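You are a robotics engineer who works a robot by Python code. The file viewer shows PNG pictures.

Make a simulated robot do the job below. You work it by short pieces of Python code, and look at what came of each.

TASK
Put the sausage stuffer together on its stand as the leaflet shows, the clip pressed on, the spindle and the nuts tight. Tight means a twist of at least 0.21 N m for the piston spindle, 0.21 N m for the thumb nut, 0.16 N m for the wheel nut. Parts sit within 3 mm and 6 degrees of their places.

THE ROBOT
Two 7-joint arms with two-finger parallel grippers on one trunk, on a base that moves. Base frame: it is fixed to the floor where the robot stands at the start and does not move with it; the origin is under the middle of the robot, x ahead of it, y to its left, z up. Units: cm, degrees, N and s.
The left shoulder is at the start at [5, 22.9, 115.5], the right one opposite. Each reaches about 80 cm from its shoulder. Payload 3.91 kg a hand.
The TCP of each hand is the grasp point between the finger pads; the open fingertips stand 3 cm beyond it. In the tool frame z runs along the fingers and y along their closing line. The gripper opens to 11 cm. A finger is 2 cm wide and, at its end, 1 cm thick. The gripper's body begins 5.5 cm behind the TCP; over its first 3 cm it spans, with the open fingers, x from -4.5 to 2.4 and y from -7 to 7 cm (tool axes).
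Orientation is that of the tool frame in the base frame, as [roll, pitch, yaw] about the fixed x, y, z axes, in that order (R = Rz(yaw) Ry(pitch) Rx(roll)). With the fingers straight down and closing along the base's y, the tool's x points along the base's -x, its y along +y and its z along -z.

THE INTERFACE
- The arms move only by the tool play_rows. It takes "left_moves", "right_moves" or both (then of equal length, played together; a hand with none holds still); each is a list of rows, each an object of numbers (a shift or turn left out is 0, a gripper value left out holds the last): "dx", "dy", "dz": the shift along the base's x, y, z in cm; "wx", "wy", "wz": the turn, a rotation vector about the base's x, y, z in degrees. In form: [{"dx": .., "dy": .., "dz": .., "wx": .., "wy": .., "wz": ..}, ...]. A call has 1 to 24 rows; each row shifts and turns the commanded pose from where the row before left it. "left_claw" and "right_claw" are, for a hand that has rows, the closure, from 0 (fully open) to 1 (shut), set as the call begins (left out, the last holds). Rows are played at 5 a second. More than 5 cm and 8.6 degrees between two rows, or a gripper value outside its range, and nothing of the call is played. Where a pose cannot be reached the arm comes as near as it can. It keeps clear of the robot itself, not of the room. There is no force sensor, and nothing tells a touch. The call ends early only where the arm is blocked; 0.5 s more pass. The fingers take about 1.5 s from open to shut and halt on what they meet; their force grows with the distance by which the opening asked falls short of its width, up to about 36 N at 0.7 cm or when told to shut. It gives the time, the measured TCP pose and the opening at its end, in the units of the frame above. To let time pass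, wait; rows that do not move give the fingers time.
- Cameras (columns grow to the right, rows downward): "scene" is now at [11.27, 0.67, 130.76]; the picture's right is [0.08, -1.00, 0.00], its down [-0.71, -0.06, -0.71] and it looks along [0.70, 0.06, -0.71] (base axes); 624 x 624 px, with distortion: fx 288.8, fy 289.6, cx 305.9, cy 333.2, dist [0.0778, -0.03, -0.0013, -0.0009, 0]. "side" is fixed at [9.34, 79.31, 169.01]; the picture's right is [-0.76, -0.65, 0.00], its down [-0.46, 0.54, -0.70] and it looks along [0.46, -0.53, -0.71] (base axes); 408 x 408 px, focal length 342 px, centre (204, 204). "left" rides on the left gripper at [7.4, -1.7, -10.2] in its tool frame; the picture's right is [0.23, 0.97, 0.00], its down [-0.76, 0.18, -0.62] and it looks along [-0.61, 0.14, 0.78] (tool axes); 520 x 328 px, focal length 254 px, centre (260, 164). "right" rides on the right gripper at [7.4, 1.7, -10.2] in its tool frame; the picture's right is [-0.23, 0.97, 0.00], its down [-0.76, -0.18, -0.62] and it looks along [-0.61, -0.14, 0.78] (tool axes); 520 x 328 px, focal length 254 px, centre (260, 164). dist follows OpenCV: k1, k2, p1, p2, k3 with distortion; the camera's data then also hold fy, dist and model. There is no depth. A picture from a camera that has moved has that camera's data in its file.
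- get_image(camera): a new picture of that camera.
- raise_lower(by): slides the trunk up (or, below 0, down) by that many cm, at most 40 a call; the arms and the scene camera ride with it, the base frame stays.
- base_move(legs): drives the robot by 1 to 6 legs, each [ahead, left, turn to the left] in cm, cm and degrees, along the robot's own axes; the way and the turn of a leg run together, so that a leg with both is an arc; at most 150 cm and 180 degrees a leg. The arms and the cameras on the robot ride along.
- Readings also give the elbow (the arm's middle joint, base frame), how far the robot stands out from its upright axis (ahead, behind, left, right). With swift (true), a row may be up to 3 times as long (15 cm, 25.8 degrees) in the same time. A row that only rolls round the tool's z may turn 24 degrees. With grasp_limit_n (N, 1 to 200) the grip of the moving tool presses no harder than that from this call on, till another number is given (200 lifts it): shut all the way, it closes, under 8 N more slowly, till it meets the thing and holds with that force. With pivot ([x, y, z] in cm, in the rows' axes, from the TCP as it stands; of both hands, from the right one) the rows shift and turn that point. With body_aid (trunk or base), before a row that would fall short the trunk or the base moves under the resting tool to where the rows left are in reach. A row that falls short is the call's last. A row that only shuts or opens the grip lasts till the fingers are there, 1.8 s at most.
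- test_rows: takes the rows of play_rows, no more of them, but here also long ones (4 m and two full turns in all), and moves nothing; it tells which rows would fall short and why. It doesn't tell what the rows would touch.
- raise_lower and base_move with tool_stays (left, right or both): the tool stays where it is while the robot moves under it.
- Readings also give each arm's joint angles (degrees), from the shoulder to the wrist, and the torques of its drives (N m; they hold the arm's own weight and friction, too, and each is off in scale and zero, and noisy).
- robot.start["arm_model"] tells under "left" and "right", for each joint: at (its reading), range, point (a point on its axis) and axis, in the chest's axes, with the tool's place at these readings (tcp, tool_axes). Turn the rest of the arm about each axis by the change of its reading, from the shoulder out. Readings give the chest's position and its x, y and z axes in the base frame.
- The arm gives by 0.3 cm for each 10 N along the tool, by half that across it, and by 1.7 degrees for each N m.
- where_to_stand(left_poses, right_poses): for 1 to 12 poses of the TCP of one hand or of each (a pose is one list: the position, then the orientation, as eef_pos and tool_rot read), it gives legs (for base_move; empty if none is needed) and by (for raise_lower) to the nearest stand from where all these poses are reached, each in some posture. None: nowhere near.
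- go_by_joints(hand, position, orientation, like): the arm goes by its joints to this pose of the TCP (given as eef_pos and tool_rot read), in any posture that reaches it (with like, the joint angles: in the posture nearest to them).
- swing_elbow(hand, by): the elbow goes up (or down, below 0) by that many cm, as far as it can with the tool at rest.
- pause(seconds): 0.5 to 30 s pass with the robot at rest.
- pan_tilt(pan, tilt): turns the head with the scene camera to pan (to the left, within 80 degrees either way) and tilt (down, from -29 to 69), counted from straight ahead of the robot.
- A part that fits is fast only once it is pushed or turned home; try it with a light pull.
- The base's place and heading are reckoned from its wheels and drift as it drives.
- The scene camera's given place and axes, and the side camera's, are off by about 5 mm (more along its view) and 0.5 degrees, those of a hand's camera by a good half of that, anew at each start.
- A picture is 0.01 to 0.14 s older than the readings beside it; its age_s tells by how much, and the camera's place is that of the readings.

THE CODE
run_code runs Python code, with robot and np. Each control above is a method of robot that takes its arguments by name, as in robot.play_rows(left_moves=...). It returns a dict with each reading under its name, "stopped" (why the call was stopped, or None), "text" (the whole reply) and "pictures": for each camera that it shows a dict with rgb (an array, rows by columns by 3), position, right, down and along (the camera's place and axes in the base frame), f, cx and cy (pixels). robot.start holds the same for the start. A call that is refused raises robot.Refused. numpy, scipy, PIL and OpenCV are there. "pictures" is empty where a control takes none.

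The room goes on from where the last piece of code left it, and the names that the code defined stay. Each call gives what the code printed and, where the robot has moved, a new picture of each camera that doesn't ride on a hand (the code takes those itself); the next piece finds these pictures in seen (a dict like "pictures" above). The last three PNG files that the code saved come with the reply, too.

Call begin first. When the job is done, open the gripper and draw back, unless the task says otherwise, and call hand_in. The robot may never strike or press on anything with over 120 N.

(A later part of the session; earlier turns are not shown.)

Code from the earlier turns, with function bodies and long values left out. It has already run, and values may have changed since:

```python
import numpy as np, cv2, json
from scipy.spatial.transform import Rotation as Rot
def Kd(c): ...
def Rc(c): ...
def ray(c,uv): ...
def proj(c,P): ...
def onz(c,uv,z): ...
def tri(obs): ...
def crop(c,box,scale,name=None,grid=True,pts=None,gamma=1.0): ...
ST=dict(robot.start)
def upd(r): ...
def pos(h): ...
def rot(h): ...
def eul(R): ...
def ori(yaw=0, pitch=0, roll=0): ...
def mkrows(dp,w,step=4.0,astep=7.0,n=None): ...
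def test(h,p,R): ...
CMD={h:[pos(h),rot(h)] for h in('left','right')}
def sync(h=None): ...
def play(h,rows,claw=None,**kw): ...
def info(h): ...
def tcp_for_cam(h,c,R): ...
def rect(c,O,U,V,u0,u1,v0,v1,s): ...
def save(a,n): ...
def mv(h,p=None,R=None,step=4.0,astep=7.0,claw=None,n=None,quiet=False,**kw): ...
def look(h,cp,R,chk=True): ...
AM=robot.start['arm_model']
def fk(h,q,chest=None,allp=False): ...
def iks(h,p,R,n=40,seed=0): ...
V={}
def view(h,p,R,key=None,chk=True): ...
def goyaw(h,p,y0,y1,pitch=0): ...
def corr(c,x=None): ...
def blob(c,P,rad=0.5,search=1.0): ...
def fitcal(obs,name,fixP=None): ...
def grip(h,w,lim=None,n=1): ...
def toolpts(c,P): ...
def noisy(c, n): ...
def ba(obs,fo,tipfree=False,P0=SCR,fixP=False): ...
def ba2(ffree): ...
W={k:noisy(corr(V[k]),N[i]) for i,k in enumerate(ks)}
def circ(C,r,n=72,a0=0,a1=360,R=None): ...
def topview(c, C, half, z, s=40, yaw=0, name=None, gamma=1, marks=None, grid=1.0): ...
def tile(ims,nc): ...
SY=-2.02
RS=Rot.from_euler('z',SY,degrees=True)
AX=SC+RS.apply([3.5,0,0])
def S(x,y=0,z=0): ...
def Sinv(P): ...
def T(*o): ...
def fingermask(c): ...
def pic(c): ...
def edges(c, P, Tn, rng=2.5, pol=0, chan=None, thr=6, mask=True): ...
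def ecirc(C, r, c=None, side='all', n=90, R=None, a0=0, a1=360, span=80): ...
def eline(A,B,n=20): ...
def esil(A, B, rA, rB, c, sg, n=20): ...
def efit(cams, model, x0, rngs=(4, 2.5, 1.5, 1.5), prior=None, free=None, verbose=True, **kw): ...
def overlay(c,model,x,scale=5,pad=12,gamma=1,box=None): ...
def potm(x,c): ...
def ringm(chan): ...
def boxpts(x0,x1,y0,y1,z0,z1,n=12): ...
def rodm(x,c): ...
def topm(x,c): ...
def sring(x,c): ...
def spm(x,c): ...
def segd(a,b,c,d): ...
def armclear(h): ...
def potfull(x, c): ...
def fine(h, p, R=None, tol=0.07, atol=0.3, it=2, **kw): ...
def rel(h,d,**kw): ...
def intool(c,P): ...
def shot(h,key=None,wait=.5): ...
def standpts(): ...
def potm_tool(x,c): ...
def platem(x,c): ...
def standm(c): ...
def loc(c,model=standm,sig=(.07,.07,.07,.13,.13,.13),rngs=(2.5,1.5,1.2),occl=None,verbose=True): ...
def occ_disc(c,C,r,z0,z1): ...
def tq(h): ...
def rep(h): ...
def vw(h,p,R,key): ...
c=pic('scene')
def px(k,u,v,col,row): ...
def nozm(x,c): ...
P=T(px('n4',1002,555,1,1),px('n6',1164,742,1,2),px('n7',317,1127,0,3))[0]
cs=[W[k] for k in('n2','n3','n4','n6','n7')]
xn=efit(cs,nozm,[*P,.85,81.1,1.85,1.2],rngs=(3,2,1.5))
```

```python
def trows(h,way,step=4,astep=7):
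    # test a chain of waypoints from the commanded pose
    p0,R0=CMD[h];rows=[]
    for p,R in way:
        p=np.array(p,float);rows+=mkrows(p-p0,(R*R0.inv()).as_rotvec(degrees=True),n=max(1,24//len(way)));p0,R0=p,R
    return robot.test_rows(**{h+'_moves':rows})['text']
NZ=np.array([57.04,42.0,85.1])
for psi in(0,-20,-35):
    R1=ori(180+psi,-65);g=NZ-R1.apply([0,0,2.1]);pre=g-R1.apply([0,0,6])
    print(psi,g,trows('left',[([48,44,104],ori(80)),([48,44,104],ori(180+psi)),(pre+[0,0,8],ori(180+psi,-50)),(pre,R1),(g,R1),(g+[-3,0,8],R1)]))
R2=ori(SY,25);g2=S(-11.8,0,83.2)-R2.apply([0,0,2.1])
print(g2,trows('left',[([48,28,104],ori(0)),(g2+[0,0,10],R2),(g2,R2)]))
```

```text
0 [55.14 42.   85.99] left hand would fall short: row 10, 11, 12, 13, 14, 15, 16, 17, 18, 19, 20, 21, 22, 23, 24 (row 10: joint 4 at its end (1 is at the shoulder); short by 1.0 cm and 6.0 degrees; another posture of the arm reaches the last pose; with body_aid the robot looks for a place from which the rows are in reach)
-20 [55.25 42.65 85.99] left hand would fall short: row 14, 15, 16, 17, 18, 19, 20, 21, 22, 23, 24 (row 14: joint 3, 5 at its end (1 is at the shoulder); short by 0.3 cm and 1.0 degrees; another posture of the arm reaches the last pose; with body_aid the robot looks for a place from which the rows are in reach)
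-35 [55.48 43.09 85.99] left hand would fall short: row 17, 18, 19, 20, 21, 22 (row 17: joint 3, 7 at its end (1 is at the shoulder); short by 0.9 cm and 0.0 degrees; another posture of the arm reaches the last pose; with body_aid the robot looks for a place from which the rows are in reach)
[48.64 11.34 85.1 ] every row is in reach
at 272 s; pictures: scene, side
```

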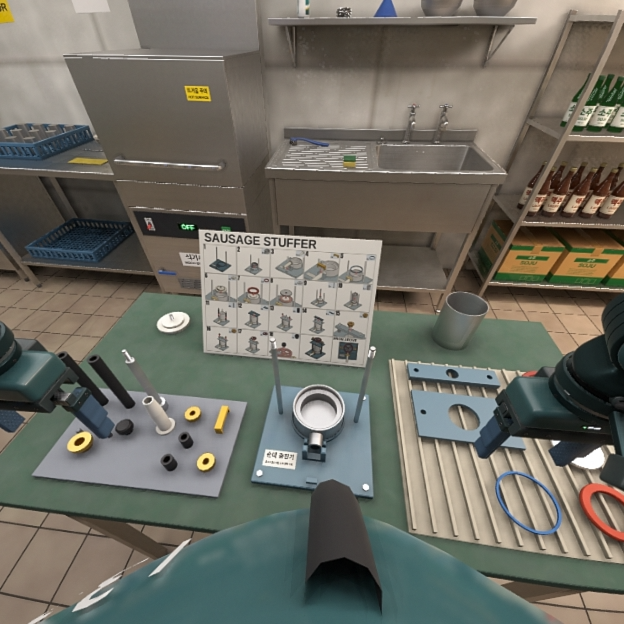

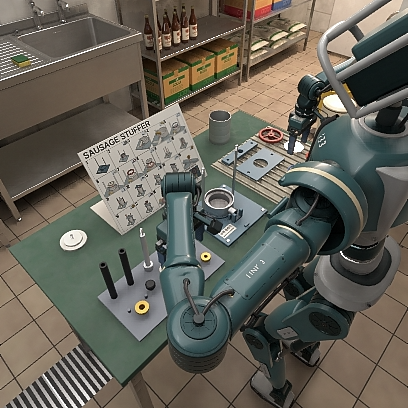

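```python
def ikfam(h,p,R,n=20):
    sols=iks(h,np.array(p,float),R,n);rg=np.array(AM[h]['range'])
    for q in sorted(sols,key=lambda q:fk(h,q,allp=True)[2][3][2]):
        m=np.minimum(q-rg[:,0],rg[:,1]-q).min()
        if m>8: print(np.round(q),'elbow',fk(h,q,allp=True)[2][3],'margin',round(m))
for h,psi,ph in(('left',0,30),('left',-30,30),('right',45,30)):
    R1=ori(180+psi,ph-90);g=NZ-R1.apply([0,0,2.1]);print(h,psi);ikfam(h,g,R1)
```

```text
left 0
[ -22.  -13.   28.  124. -145.   49.  -42.] elbow [13.04 26.68 92.94] margin 10
[ -25.   -6.   23.  124. -147.   45.  -33.] elbow [11.23 30.21 93.05] margin 17
[ -33.   37.   -2.  124.   -7.  -32. -137.] elbow [ 10.67  51.73 100.13] margin 20
[ -33.   45.   -6.  124.  -15.  -33. -123.] elbow [ 12.26  54.63 102.1 ] margin 20
[ -32.   50.  -10.  124.  -20.  -35. -114.] elbow [ 13.57  56.4  103.52] margin 20
[ -30.   54.  -13.  124.  -23.  -36. -107.] elbow [ 14.92  57.83 104.84] margin 20
[-27.  60. -20. 124. -28. -39. -97.] elbow [ 16.99  59.54 106.7 ] margin 20
[-25.  63. -24. 124. 150.  41.  87.] elbow [ 18.12  60.27 107.65] margin 14
[-19.  67. -31. 124. -32. -43. -87.] elbow [ 19.87  61.17 109.04] margin 20
[  1.  74. -56. 124. -35. -49. -75.] elbow [ 23.85  62.42 111.92] margin 20
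[ 24.  77. -82. 124. -36. -52. -69.] elbow [ 26.55  62.72 113.67] margin 20
left -30
[ -7.  -8.  44. 113.  57. -84. 109.] elbow [20.13 30.23 90.95] margin 15
[  -6.   -9.   46.  113. -124.   85.  -72.] elbow [20.9  29.47 90.98] margin 14
[-10.  -5.  41. 113.  59. -80. 111.] elbow [18.84 31.61 91.  ] margin 18
[-34.  70.  -9. 113. 130.  -1. 102.] elbow [ 18.15  61.98 111.6 ] margin 31
[ -33.   70.   -9.  113.  -26.    1. -102.] elbow [ 18.31  62.07 111.78] margin 31
[ -33.   71.  -10.  113.   -4.    1. -123.] elbow [ 18.41  62.11 111.88] margin 31
[ -33.   71.  -10.  113.   33.    1. -160.] elbow [ 18.57  62.2  112.05] margin 12
[-20.  80. -29. 113. -91. -10. -30.] elbow [ 22.01  63.36 115.29] margin 31
[ 40.  85. -94. 113. -86. -19. -29.] elbow [ 25.49  63.69 117.99] margin 31
right 45
at 272 s; pictures: none, as the robot has not moved
```

```python
PH=28;R1=ori(180,PH-90);g=NZ-R1.apply([0,0,2.1]);print(g)
mv('left',[54,44,112],ori(),quiet=True);grip('left',5)
ikfam('left',[63,42,112],R1,12)
r=upd(robot.go_by_joints(hand='left',position=[63,42,112],orientation=eul(R1),like=[40,77,-70,124,-30,-55,-80]));sync('left');info('left');print(ST['left_elbow'],r['stopped'])
print(trows('left',[([56,42,105],R1),([g[0],42,98],R1),(g,R1)]))
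```

```text
[55.19 42.   86.09]
left [ 63.03  41.99 111.88] [179.7 -62.    0.3] w 5.06 q [58.6, 87.7, -59.1, 138.8, 33.9, -56.0, -111.8] tq [6.76, 5.1, 6.25, -0.05, -0.62, 0.36, -0.11]
[25.84, 63.45, 120.79] None
left hand would fall short: row 4, 5, 6, 7, 8 (row 4: joint 4 at its end (1 is at the shoulder); short by 0.7 cm and 0.0 degrees; another posture of the arm reaches the last pose; with body_aid the robot looks for a place from which the rows are in reach)
at 278 s; pictures: scene, side
```

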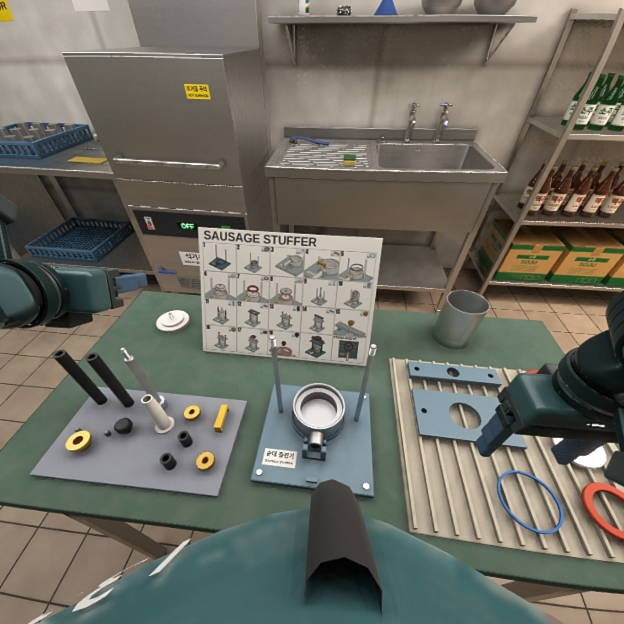

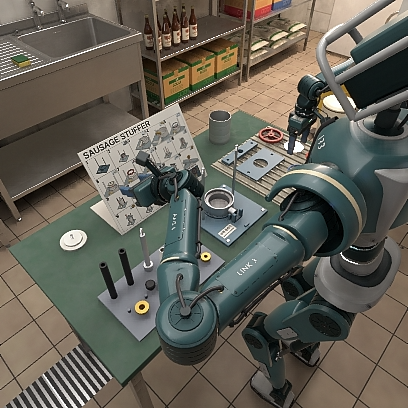

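```python
upd(robot.raise_lower(by=5));sync();print(ST['chest position'],ST['trunk travel left (down, up)'])
way=[([62,42,105],R1),([55.5,42,103],R1),([54.5,42,96],R1),([53,42,90],R1),(g,R1)]
t=trows('left',way);print(t)
if 'every' in t:
    for p,R in way[:3]: mv('left',p,R,step=2)
    info('left');print(ST['left_elbow'])
    c=shot('left','n10');crop(c,(60,0,460,220),3,'a.png')
```

```text
[17.87, 10.08, 126.16] [-48.3, 2.0]
every row is in reach
ERR left [-0.07  0.28 -0.01] [ 0.33 -0.1  -0.08]
left [54.47 41.89 96.11] [-179.3  -62.1   -0.7] w 5.06 q [29.1, 84.1, -83.8, 134.2, -33.5, -54.7, -70.3] tq [4.08, 7.09, 4.26, 3.2, -0.6, -0.34, -0.06]
[25.29, 63.47, 121.58]
at 284 s; pictures: scene, side, a.png
```

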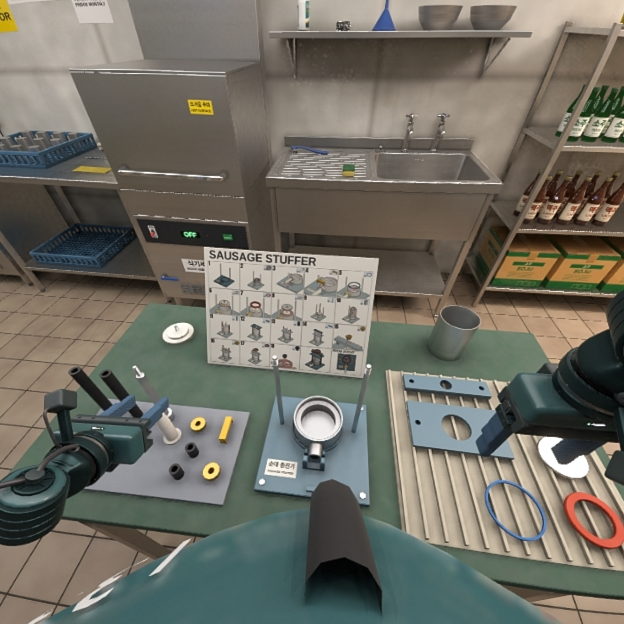

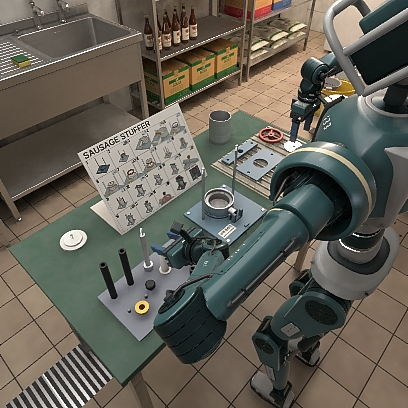

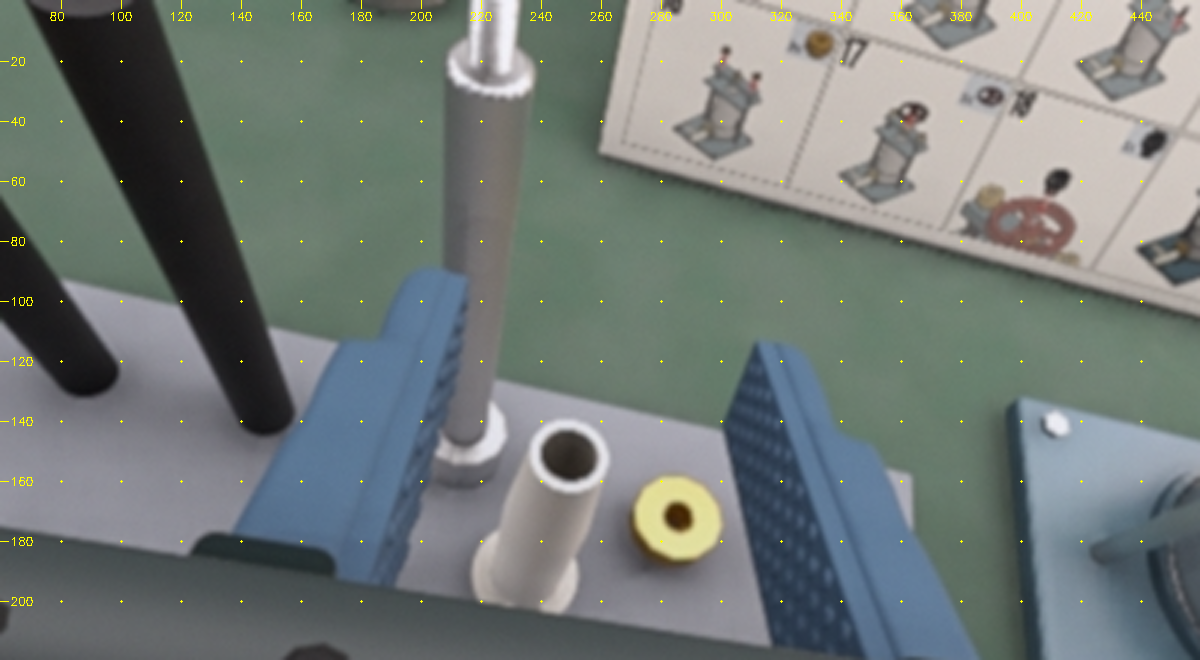

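```python
mv('left',[52,42,90],R1,step=2);c1=shot('left','n11')
mv('left',[52,42,87.5],R1,step=2);c2=shot('left','n12');info('left')
def nozm(x,c):
    C=x[:2]
    return [(*ecirc([*C,x[2]],x[3],n=40),{'pol':-1}),(*ecirc([*C,x[4]],x[5],c,'near',n=50,span=100),{'pol':-1}),(*ecirc([*C,x[8]],x[5],c,'near',n=30,span=50),{'pol':1})]+[esil([*C,x[4]+.5],[*C,x[7]],x[6],x[6],c,sg,15) for sg in(-1,1)]+[esil([*C,x[7]],[*C,x[2]],x[6],x[3],c,sg,15) for sg in(-1,1)]
cs=[W[k] for k in('n10','n11','n12','n2','n3','n4','n6','n7')]
xn=efit(cs,nozm,[57.04,42,90.8,.9,81.3,1.8,1.25,85.5,80.9],rngs=(3,2,1.5))
save(tile([overlay(c,nozm,xn,5,pad=20) for c in cs[:3]],3),'a.png')
```

```text
left [51.84 42.07 87.54] [-179.2  -62.    -0.7] w 5.06 q [20.7, 74.5, -87.9, 121.2, -48.6, -57.5, -59.9] tq [4.67, 8.03, 3.38, 3.72, -0.61, -0.52, -0.05]
fit [57.03, 42.038, 90.803, 0.923, 81.399, 1.836, 1.256, 87.117, 80.711] n 613 med 0.48
at 287 s; pictures: scene, side, a.png
```

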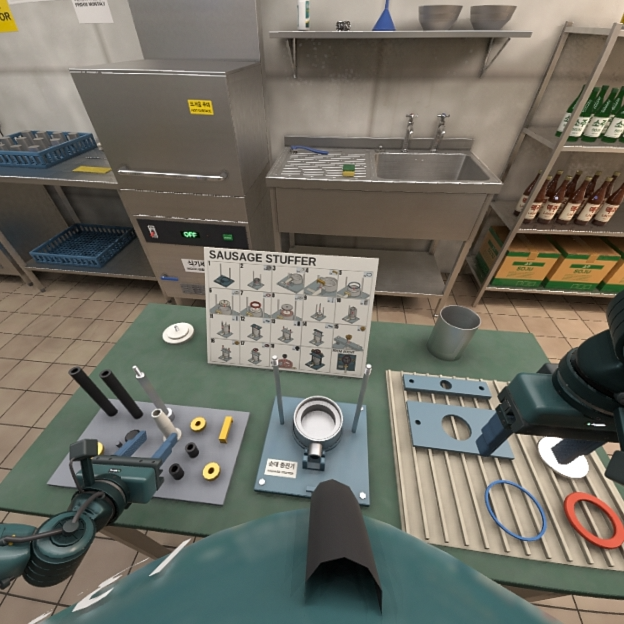

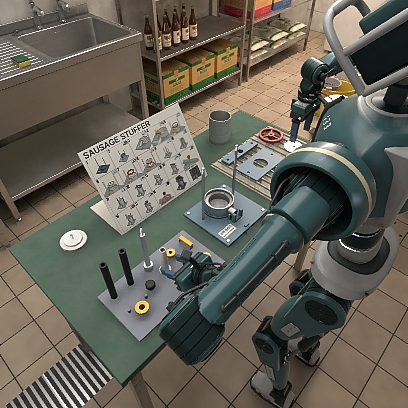

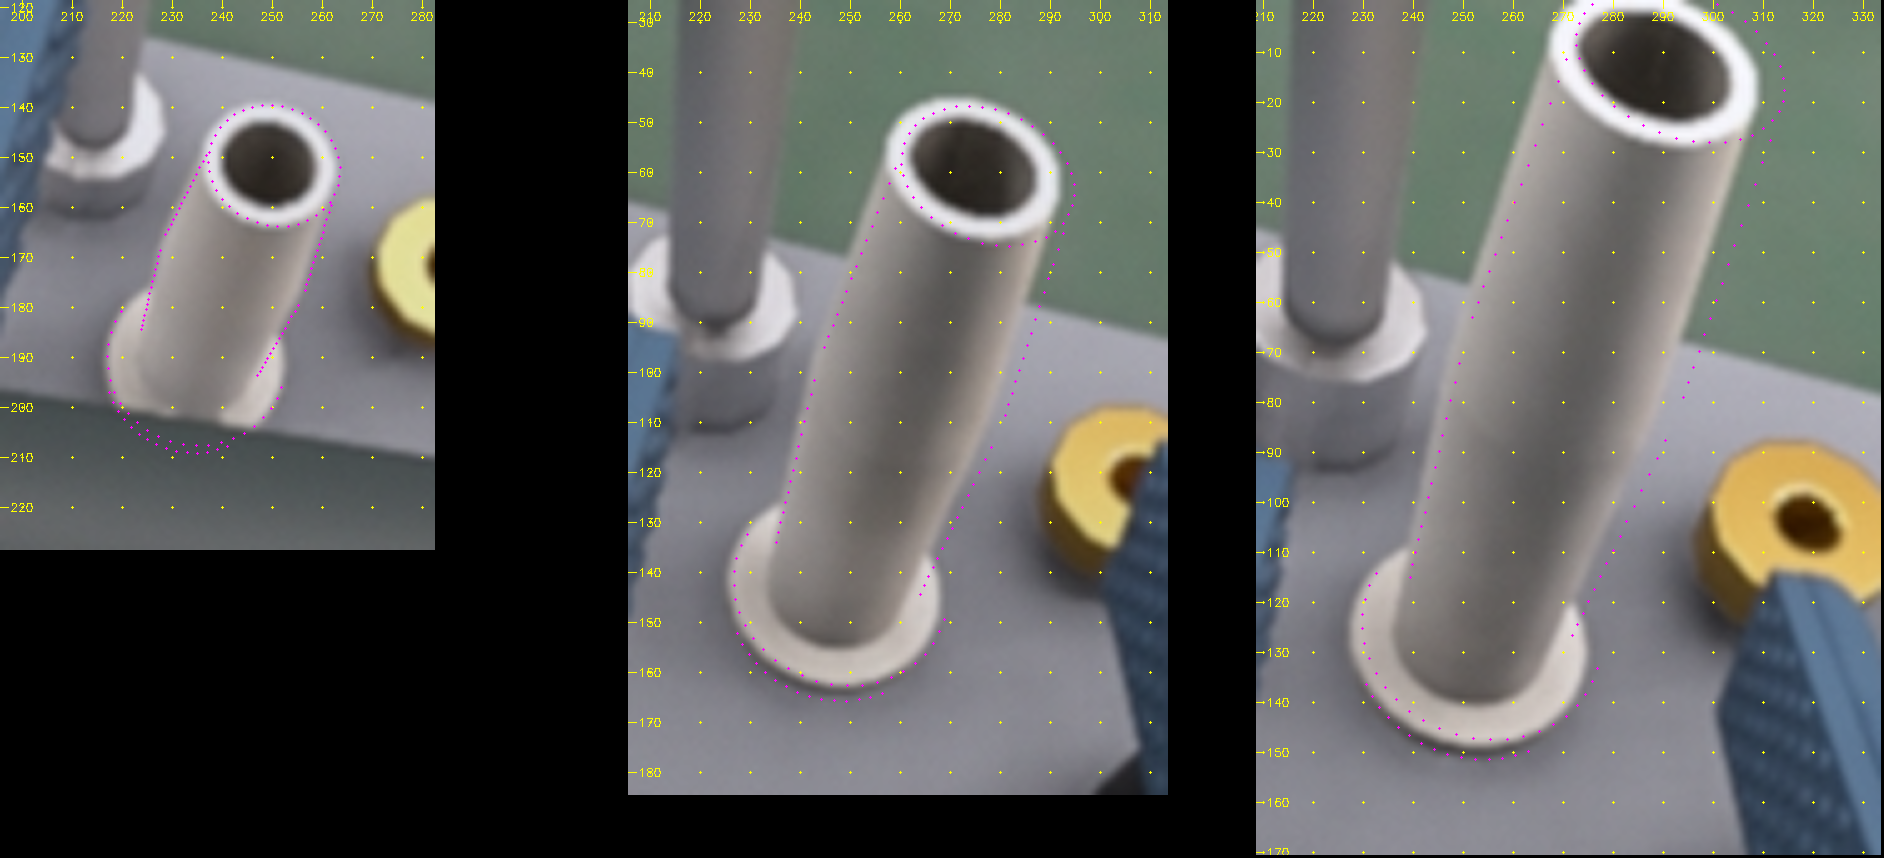

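```python
x=efit([c2],nozm,[57.03,42.2,90.8,.92,81.35,1.82,1.25,85.6,80.95],rngs=(4,2,1.5),free=[0,1,2,3,4,6,7,8],prior=[1,1,.1,.05,.1,.05,.05,1,.1])
tgt=np.array([x[0],x[1],85.0])-R1.apply([0,0,2.1]);d=tgt-c2['tcp'];print(d)
rel('left',[0,d[1],d[2]],step=1);rel('left',[d[0],0,0],step=1)
c3=shot('left');x3=efit([c3],nozm,x,rngs=(4,2,1.5),free=[0,1]);print(intool(c3,[x3[0],x3[1],85.0]))
save(tile([overlay(c2,nozm,x,4,pad=20),overlay(c3,nozm,x3,4,pad=60)],2),'a.png')
```

```text
fit [56.906, 42.25, 90.803, 0.912, 81.363, 1.82, 1.201, 87.072, 80.917] n 126 med 0.19
[ 3.21  0.18 -1.55]
fit [57.021, 42.137, 90.803, 0.912, 81.363, 1.82, 1.201, 87.072, 80.917] n 104 med 0.56
[0.09 0.12 2.06]
at 289 s; pictures: scene, side, a.png
```

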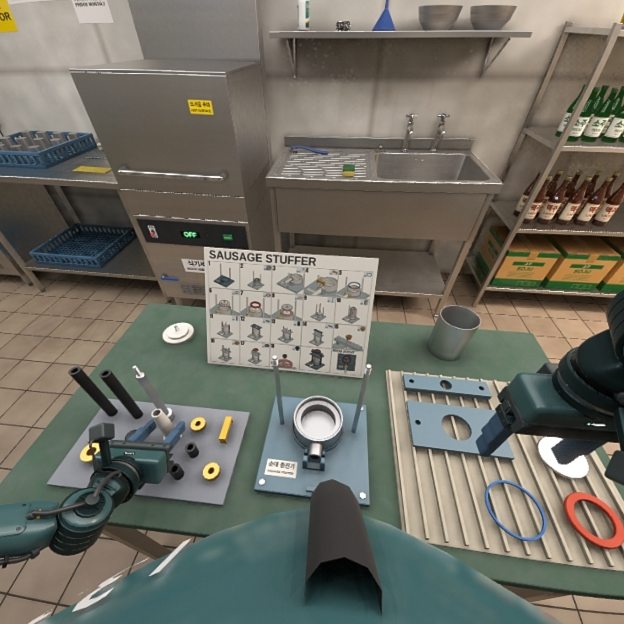

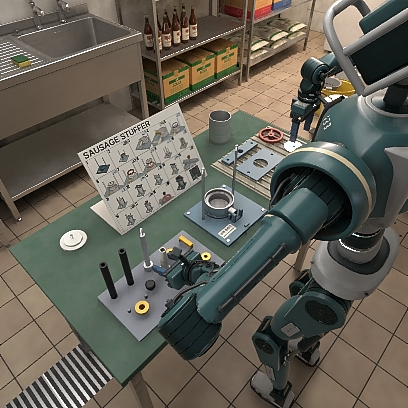

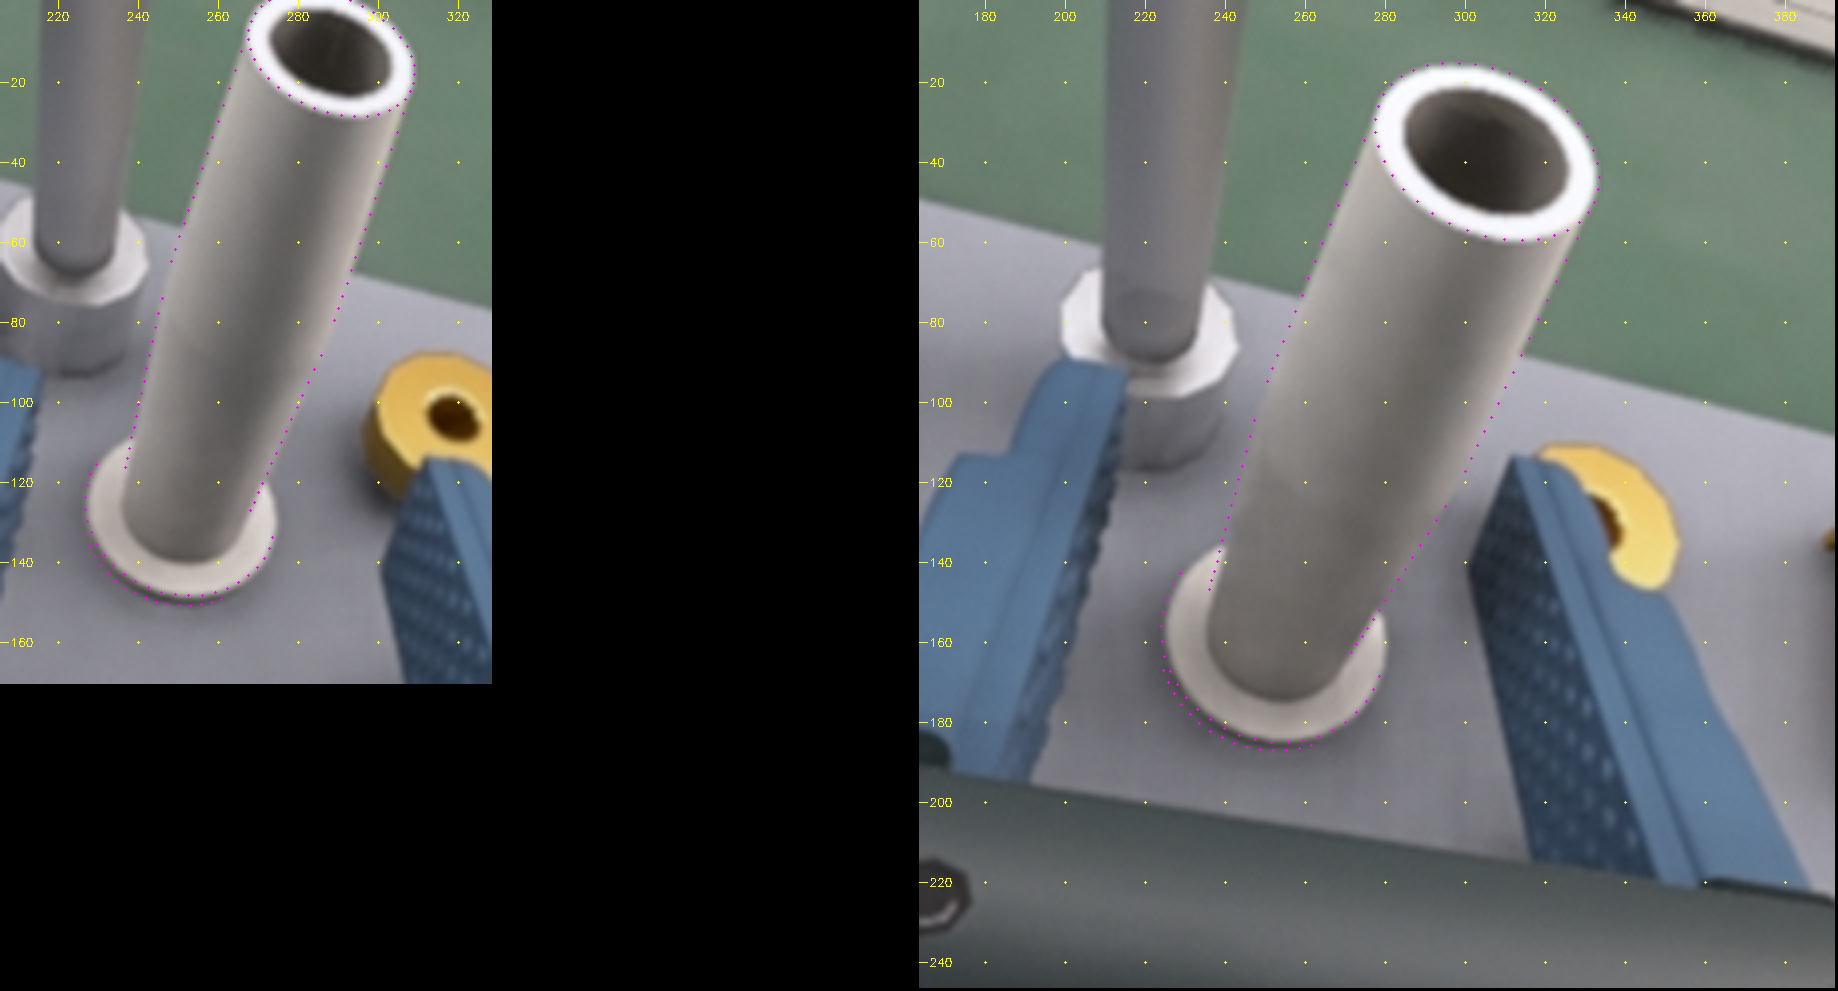

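```python
rel('left',[0,-.1,0]);print(grip('left',0,lim=25,n=2))
rel('left',[-.5,0,3],step=1);mv('left',[53,42,94],R1,step=2)
def axR(a):
    a=np.array(a,float);a/=np.linalg.norm(a);v=np.cross([0,0,1],a);s_=np.linalg.norm(v)
    return Rot.from_rotvec(v/s_*np.arctan2(s_,a[2])) if s_>1e-9 else Rot.identity()
def nozpose(x,c):
    # x: flange-face centre in tool axes, tilt about tool y, tilt about tool z
    a=Rot.from_euler('yz',[x[3],x[4]],degrees=True).apply([1,0,0])
    return toolpts(c,x[:3]),c['R'].apply(a)
def nozm2(x,c,pose=None):
    F,a=nozpose(x,c) if pose is None else pose;Rr=axR(a)
    return [(*ecirc(F+a*x[5],x[6],n=40,R=Rr),{'pol':-1}),(*ecirc(F+a*.4,1.82,c,'near',n=50,span=90,R=Rr),{'pol':-1})]+[esil(F+a*.9,F+a*x[8],x[7],x[7],c,sg,15) for sg in(-1,1)]+[esil(F+a*x[8],F+a*x[5],x[7],x[6],c,sg,15) for sg in(-1,1)]
F0=intool(c3,[x3[0],x3[1],80.95]);F0[1]=0
c=shot('left','n13')
xh=efit([c],nozm2,[*F0,28,0,9.85,.91,1.2,5.5],rngs=(4,2,1.5),prior=[.2,.2,.2,3,3,.05,.03,.03,1]);print(F0)
save(overlay(c,nozm2,xh,4,pad=30),'a.png');info('left')
```

```text
2.27
fit [-3.454, -0.112, 4.009, 28.087, -0.43, 9.851, 0.909, 1.188, 6.442] n 93 med 0.07
[-3.49  0.    3.96]
left [52.89 41.99 93.92] [-179.2  -62.    -0.7] w 2.27 q [24.0, 82.3, -83.9, 132.0, -39.5, -56.2, -66.8] tq [4.05, 7.01, 3.67, 3.72, -0.71, -0.43, -0.03]
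at 295 s; pictures: scene, side, a.png
```

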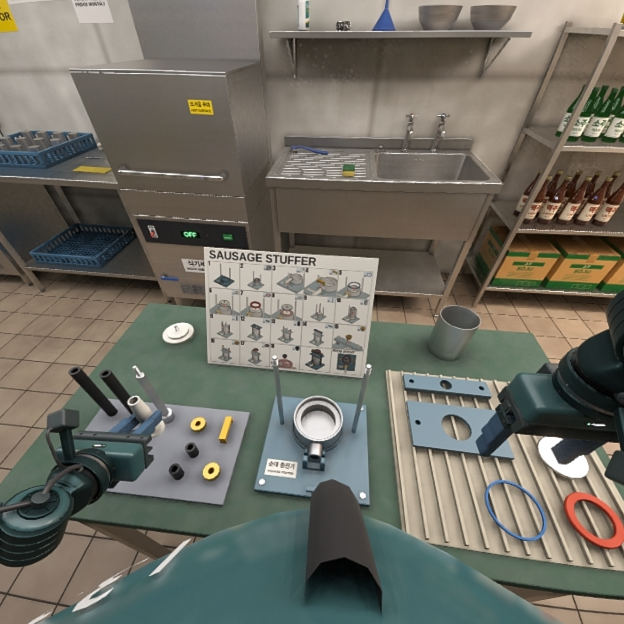

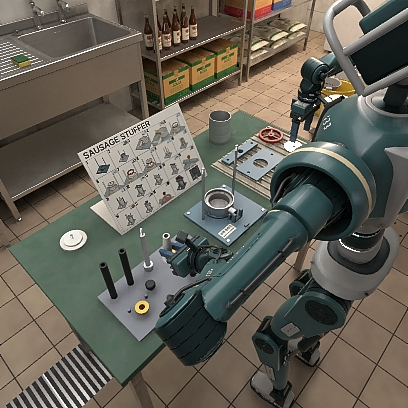

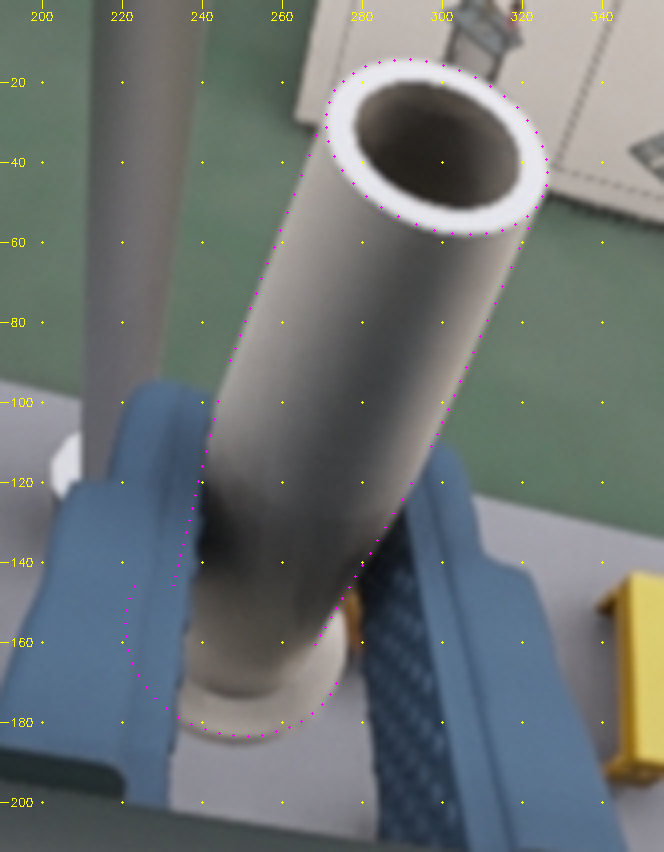

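```python
mv('left',[54,41,102],R1,step=2);mv('left',[55,41,106],R1,step=2);mv('left',[61,41,114],R1,step=2)
R2=ori(SY,28.1)
r=upd(robot.go_by_joints(hand='left',position=[58,38,114],orientation=eul(R2),like=[95,70,-100,125,-95,70,-125]));sync('left');info('left');print(ST['left_elbow'],r['stopped'])
c=shot('left');x=efit([c],nozm2,xh,rngs=(4,2,1.5),prior=[.2,.2,.2,3,3,.01,.01,.01,.01]);print(nozpose(x,c))
```

```text
ERR left [-0.82  0.06 -3.98] [ 0.38 -0.    0.01]
ERR left [ -6.05   0.11 -11.35] [ 0.33  0.1  -0.08]
Traceback (most recent call last):
  File "code48", line 4, in <module>
    r=upd(robot.go_by_joints(hand='left',position=[58,38,114],orientation=eul(R2),like=[95,70,-100,125,-95,70,-125]));sync('left');info('left');print(ST['left_elbow'],r['stopped'])
          ~~~~~~~~~~~~~~~~~~^^^^^^^^^^^^^^^^^^^^^^^^^^^^^^^^^^^^^^^^^^^^^^^^^^^^^^^^^^^^^^^^^^^^^^^^^^^^^^^^^^^^^^^^
Refused: it found no way there; nothing moved
at 297 s; pictures: scene, side
```

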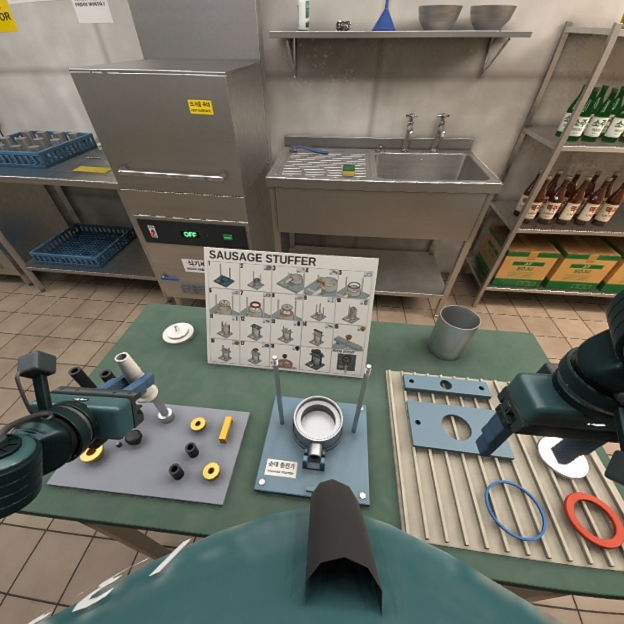

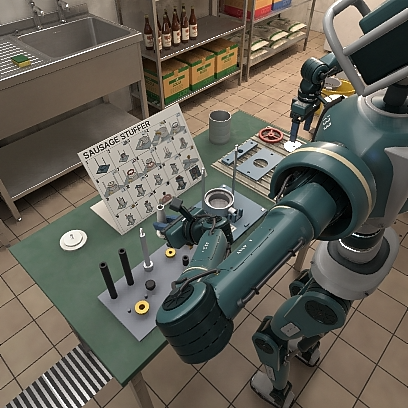

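```python
print(ST['text'][:400]);sync('left');info('left')
class Short(Exception): pass
def mv(h,p=None,R=None,step=4.0,astep=7.0,claw=None,n=None,quiet=True,maxerr=1.0,**kw):
    p0,R0=CMD[h]
    p=p0.copy() if p is None else np.array(p,float); R=R0 if R is None else R
    w=(R*R0.inv()).as_rotvec(degrees=True)
    r=play(h,mkrows(p-p0,w,step,astep,n),claw,**kw)
    CMD[h]=[p,R]
    e=pos(h)-p; ea=(rot(h)*R.inv()).as_rotvec(degrees=True)
    head=r['text'].split('t: ')[0].strip()
    if r['stopped'] or 'short' in head or np.linalg.norm(e)>maxerr or np.linalg.norm(ea)>4*maxerr:
        sync(h); raise Short(f"{h} stopped={r['stopped']} {head} err {e} {ea} q {ST[h+'_joint angles']}")
    if head: print('note:',head)
    return r
way=[([58.5,41,105.5],R1),([64,41,114],R1)];print(trows('left',way))
for p,R in way: mv('left',p,R,step=2)
r=upd(robot.go_by_joints(hand='left',position=[60,40,114],orientation=eul(R2),like=[95,70,-100,125,-95,70,-125]));sync('left');info('left');print(ST['left_elbow'],r['stopped'])
c=shot('left');x=efit([c],nozm2,xh,rngs=(4,2,1.5),prior=[.2,.2,.2,3,3,.01,.01,.01,.01]);print(nozpose(x,c))
```

```text
t: 297.2
left_eef_pos: [54.95, 41.11, 102.65]
left_tool_rot: [-179.3, -61.9, -0.7]
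left_width: 2.27
left_joint angles: [31.9, 90.2, -75.2, 143.9, -18.7, -55.0, -79.5]
left_joint torques: [4.36, 7.54, 4.4, 2.87, -0.84, -0.34, 0.0]
left_elbow: [24.0, 64.34, 124.85]
left hand out of reach, approached as far as the arm can: row 1 (row 1: joint 4 at its end (1 is at the shoulder); short by 1.0 cm and 0
left [ 54.95  41.11 102.65] [-179.3  -61.9   -0.7] w 2.27 q [31.9, 90.2, -75.2, 143.9, -18.7, -55.0, -79.5] tq [4.36, 7.54, 4.4, 2.87, -0.84, -0.34, 0.0]
every row is in reach
Traceback (most recent call last):
  File "code49", line 18, in <module>
    r=upd(robot.go_by_joints(hand='left',position=[60,40,114],orientation=eul(R2),like=[95,70,-100,125,-95,70,-125]));sync('left');info('left');print(ST['left_elbow'],r['stopped'])
          ~~~~~~~~~~~~~~~~~~^^^^^^^^^^^^^^^^^^^^^^^^^^^^^^^^^^^^^^^^^^^^^^^^^^^^^^^^^^^^^^^^^^^^^^^^^^^^^^^^^^^^^^^^
Refused: it found no way there; nothing moved
at 300 s; pictures: scene, side
```

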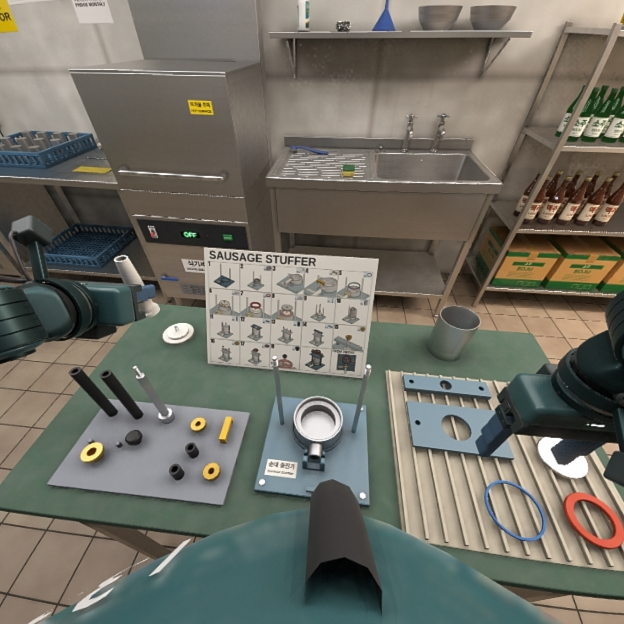

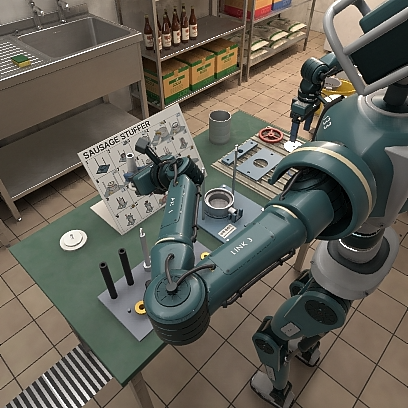

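```python
_mv=mv
def mv(h,*a,**k):
    r=_mv(h,*a,**k)
    if 'out of reach' in r['text']:
        sync(h);raise Short(r['text'][r['text'].find('out of reach'):][:300])
    return r
info('left')
for p,R,like in [([54,44,116],ori(),[110,75,-95,125,-75,100,-130]),([60,40,116],ori(),[110,55,-95,115,-75,100,-130]),([66,40,116],ori(0,20),[100,55,-95,115,-90,80,-130])]:
    try:
        r=upd(robot.go_by_joints(hand='left',position=p,orientation=eul(R),like=like));sync('left');info('left');print(ST['left_elbow'],r['stopped']);break
    except robot.Refused as e: print(p,e)
c=shot('left');x=efit([c],nozm2,xh,rngs=(4,2,1.5),prior=[.2,.2,.2,3,3,.01,.01,.01,.01]);print(nozpose(x,c))
```

```text
left [ 64.16  40.87 114.1 ] [179.9 -62.    0.3] w 2.27 q [54.9, 83.2, -61.3, 137.2, 25.7, -56.9, -108.2] tq [6.53, 5.45, 6.53, 0.53, -0.72, 0.31, -0.04]
[54, 44, 116] it found no way there; nothing moved
[60, 40, 116] it found no way there; nothing moved
[66, 40, 116] it found no way there; nothing moved
fit [-3.36, -0.098, 3.844, 27.983, -0.648, 9.852, 0.908, 1.156, 6.442] n 84 med 0.15
(array([ 65.98,  40.99, 109.33]), array([-0.  ,  0.01,  1.  ]))
at 300 s; pictures: scene, side
```

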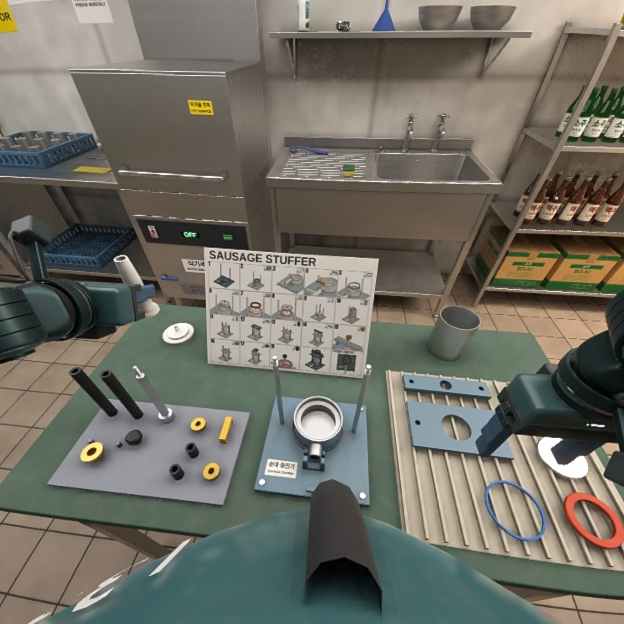

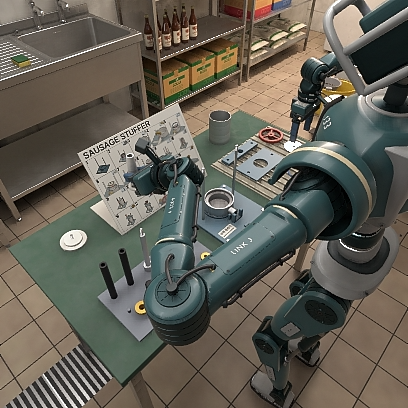

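```python
way=[([62,40,113],ori(180,-30)),([58,38,112],ori(180,0)),([56,36,112],ori(270,0)),([54,32,112],ori(358,0)),([54,28,110],R2)]
print(trows('left',way))
for p,R in way: mv('left',p,R,step=2,astep=6);info('left')
c=shot('left');x=efit([c],nozm2,xh,rngs=(4,2,1.5),prior=[.2,.2,.2,3,3,.01,.01,.01,.01]);print(nozpose(x,c),ST['left_elbow'])
```

```text
every row is in reach
left [ 62.02  40.   113.06] [-179.8  -30.3    0. ] w 2.27 q [66.6, 72.3, -56.9, 127.4, 66.9, -83.9, -128.5] tq [9.28, 2.9, 6.11, 0.04, -0.44, 0.19, -0.04]
left [ 58.05  38.03 112.25] [-180.     0.1    0. ] w 2.27 q [73.1, 61.1, -60.3, 115.6, 89.0, -106.9, -128.1] tq [11.13, 1.84, 5.85, 0.14, -0.06, -0.15, 0.02]
left [ 56.12  36.02 112.1 ] [-179.8   -0.2   90.5] w 2.27 q [75.4, 60.8, -63.4, 120.3, 90.7, -105.7, -31.9] tq [10.37, 1.62, 5.77, -0.07, -0.11, -0.16, 0.0]
left [ 54.07  32.08 112.01] [180.    0.  178.3] w 2.27 q [76.2, 56.2, -64.2, 124.9, 91.8, -106.1, 65.2] tq [10.63, 1.28, 5.71, -0.1, 0.02, -0.06, -0.08]
left [ 54.2   27.99 110.19] [-179.8   28.1  178.3] w 2.27 q [74.5, 56.0, -71.3, 143.4, 61.4, -96.1, 79.8] tq [8.82, 1.95, 5.38, 0.08, -0.39, 0.14, -0.1]
fit [-3.9, -0.003, 3.953, 27.719, -0.519, 9.852, 0.91, 1.187, 6.442] n 49 med 0.12
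(array([ 59.5 ,  27.81, 108.52]), array([-1.  ,  0.02, -0.  ])) [40.73, 57.91, 121.82]
at 312 s; pictures: scene, side
```

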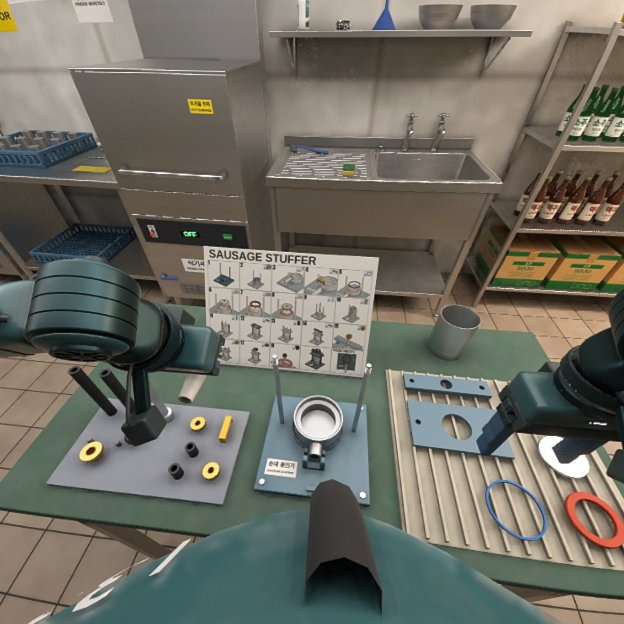

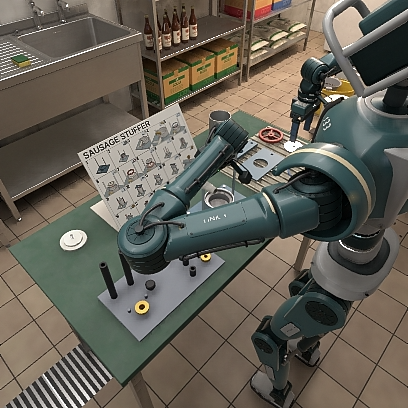

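```python
def tcp_for(Pw,Pt,R): return np.array(Pw,float)-R.apply(Pt)
Fh=np.array([-3.45,-.1,4.0])
p=tcp_for(S(-7.7,0,89),Fh,R2);print(p)
way=[([53,19,106],R2),([50,13,98],R2),(p,R2)];print(trows('left',way))
for p,R in way: mv('left',p,R,step=2)
info('left');print(ST['left_elbow'])
c=shot('left','n14');x=efit([c],nozm2,xh,rngs=(4,2,1.5),prior=[.2,.2,.2,3,3,.01,.01,.01,.01])
def occ_hull(c,P,m=2):
    hull=cv2.convexHull(proj(c,P).astype(np.float32))
    return lambda q:np.array([cv2.pointPolygonTest(hull,(float(a),float(b)),True)>-m for a,b in q])
def oror(*f): return lambda q:np.any([g(q) for g in f],0)
def nozocc(c,x): return occ_hull(c,np.vstack([m[0] for m in nozm2(x,c)]))
d=loc(c,occl=oror(nozocc(c,x),occ_disc(c,AX,5.3,81.5,86)));F,a=nozpose(x,d);print(Sinv(F),RS.inv().apply(a))
crop(d,(0,0,520,260),2.8,'a.png',pts=proj(d,np.vstack([standpts()]+[m[0] for m in nozm2(x,d)]+[m[0] for m in standm(d)])))
```

```text
[48.7  11.44 90.9 ]
every row is in reach
left [48.82 11.41 91.17] [-179.7   27.9  178.3] w 2.27 q [56.5, 18.0, -101.9, 122.4, 24.3, -97.0, 104.3] tq [9.71, -0.58, 5.43, 3.93, -0.4, -0.06, -0.04]
[47.65, 40.98, 109.53]
fit [-3.612, -0.096, 3.616, 24.539, 0.35, 9.851, 0.908, 1.19, 6.442] n 52 med 0.13
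loc [ 0.02  0.02  0.1   0.01  0.15 -0.21] n 93 scr 1 tcp [-12.48   0.1   91.31]
[-7.6  -0.   89.79] [-1.    0.01 -0.06]
at 318 s; pictures: scene, side, a.png
```

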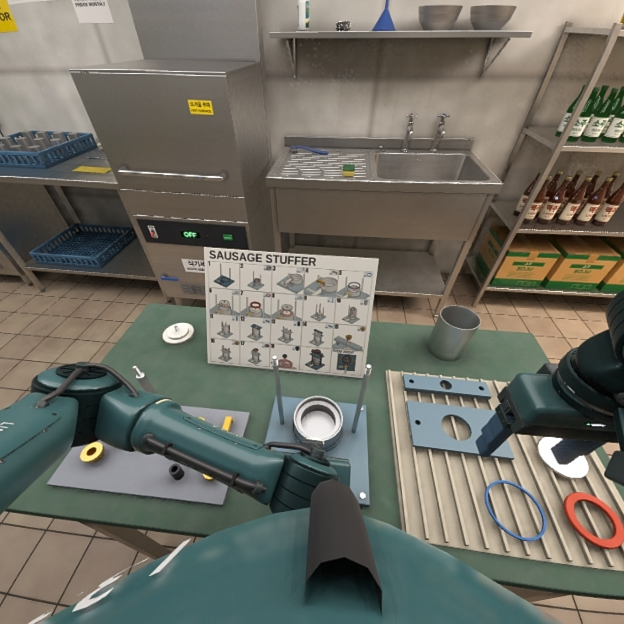

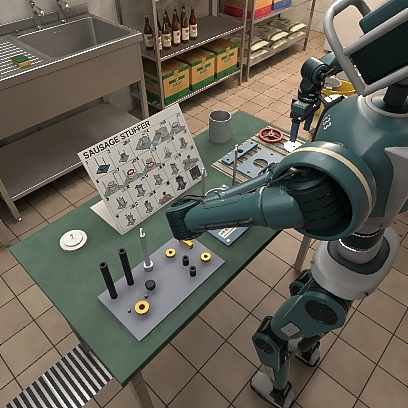

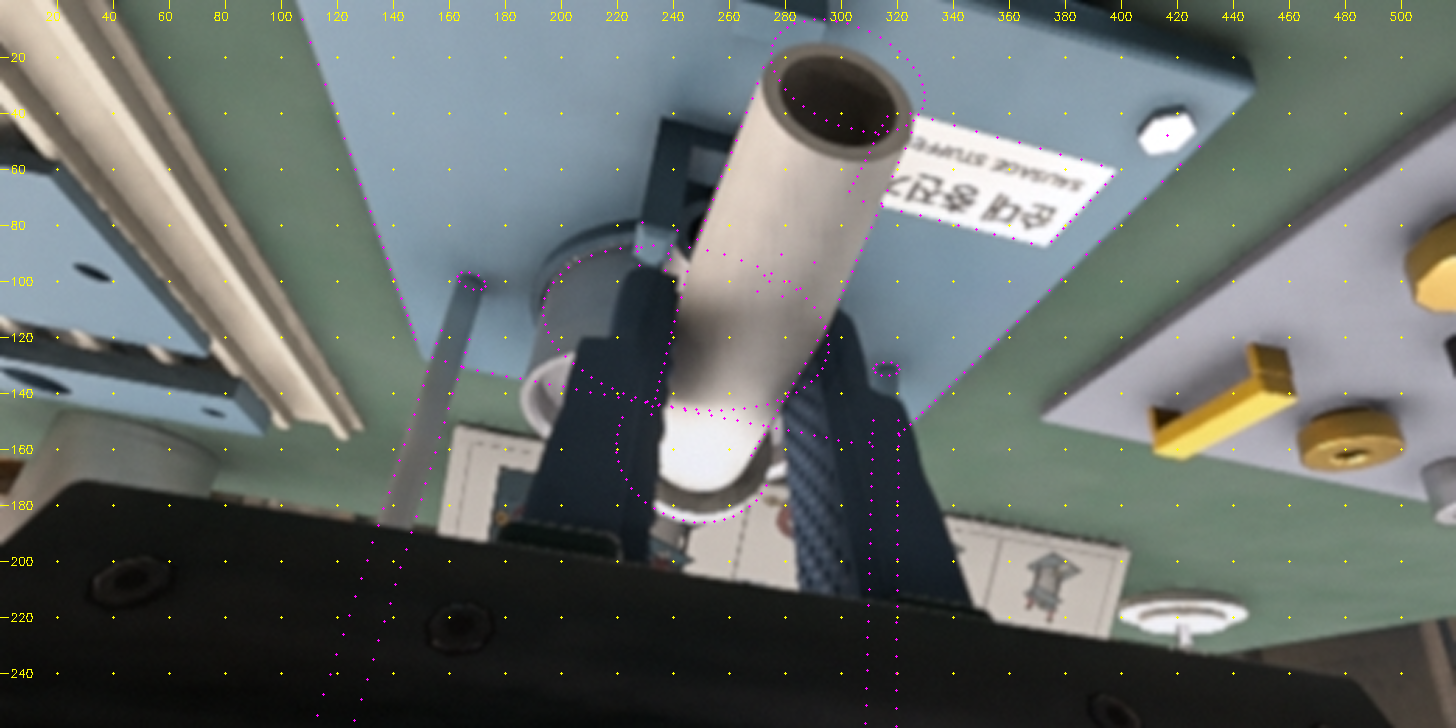

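```python
upd(robot.swing_elbow(hand='left',by=8));info('left');print(ST['left_elbow']);rep('left')
grip('right',0)
RV=ori(-90+SY,-50)
pv=tcp_for_cam('right',S(-7.8,-14,102),RV);print(pv,Sinv(pv))
way=[([50,-14,104],ori(-90,0)),([52,-9,100],ori(-90+SY,-30)),(pv,RV)];print(trows('right',way))
for p,R in way: mv('right',p,R,step=3,astep=7)
info('right');print(ST['right_elbow'])
c=shot('right','v1');crop(c,(60,0,460,220),3,'a.png',pts=proj(c,standpts()))
```

```text
left [48.83 11.41 91.22] [-179.7   27.9  178.3] w 2.27 q [74.4, 11.9, -117.1, 122.6, 34.9, -87.8, 120.6] tq [10.47, -0.12, 5.53, 2.83, -0.37, -0.34, -0.08]
[52.16, 37.71, 116.94]
cmd [-12.63   0.1   90.9 ] meas [-12.5    0.07  91.22] dR [-0.26  0.21  0.18] w 2.27 tq [10.47 -0.12  5.53  2.83 -0.37 -0.34 -0.08]
[51.44  0.29 89.77] [ -9.5  -10.94  89.77]
every row is in reach
right [51.52  0.35 89.8 ] [179.5 -49.9  88.3] w 0.01 q [68.3, 55.1, -113.9, 113.0, -68.3, 16.8, -64.3] tq [13.39, 2.88, 3.34, 3.43, 0.22, -0.54, 0.09]
[40.74, -36.97, 118.42]
at 327 s; pictures: scene, side, a.png
```

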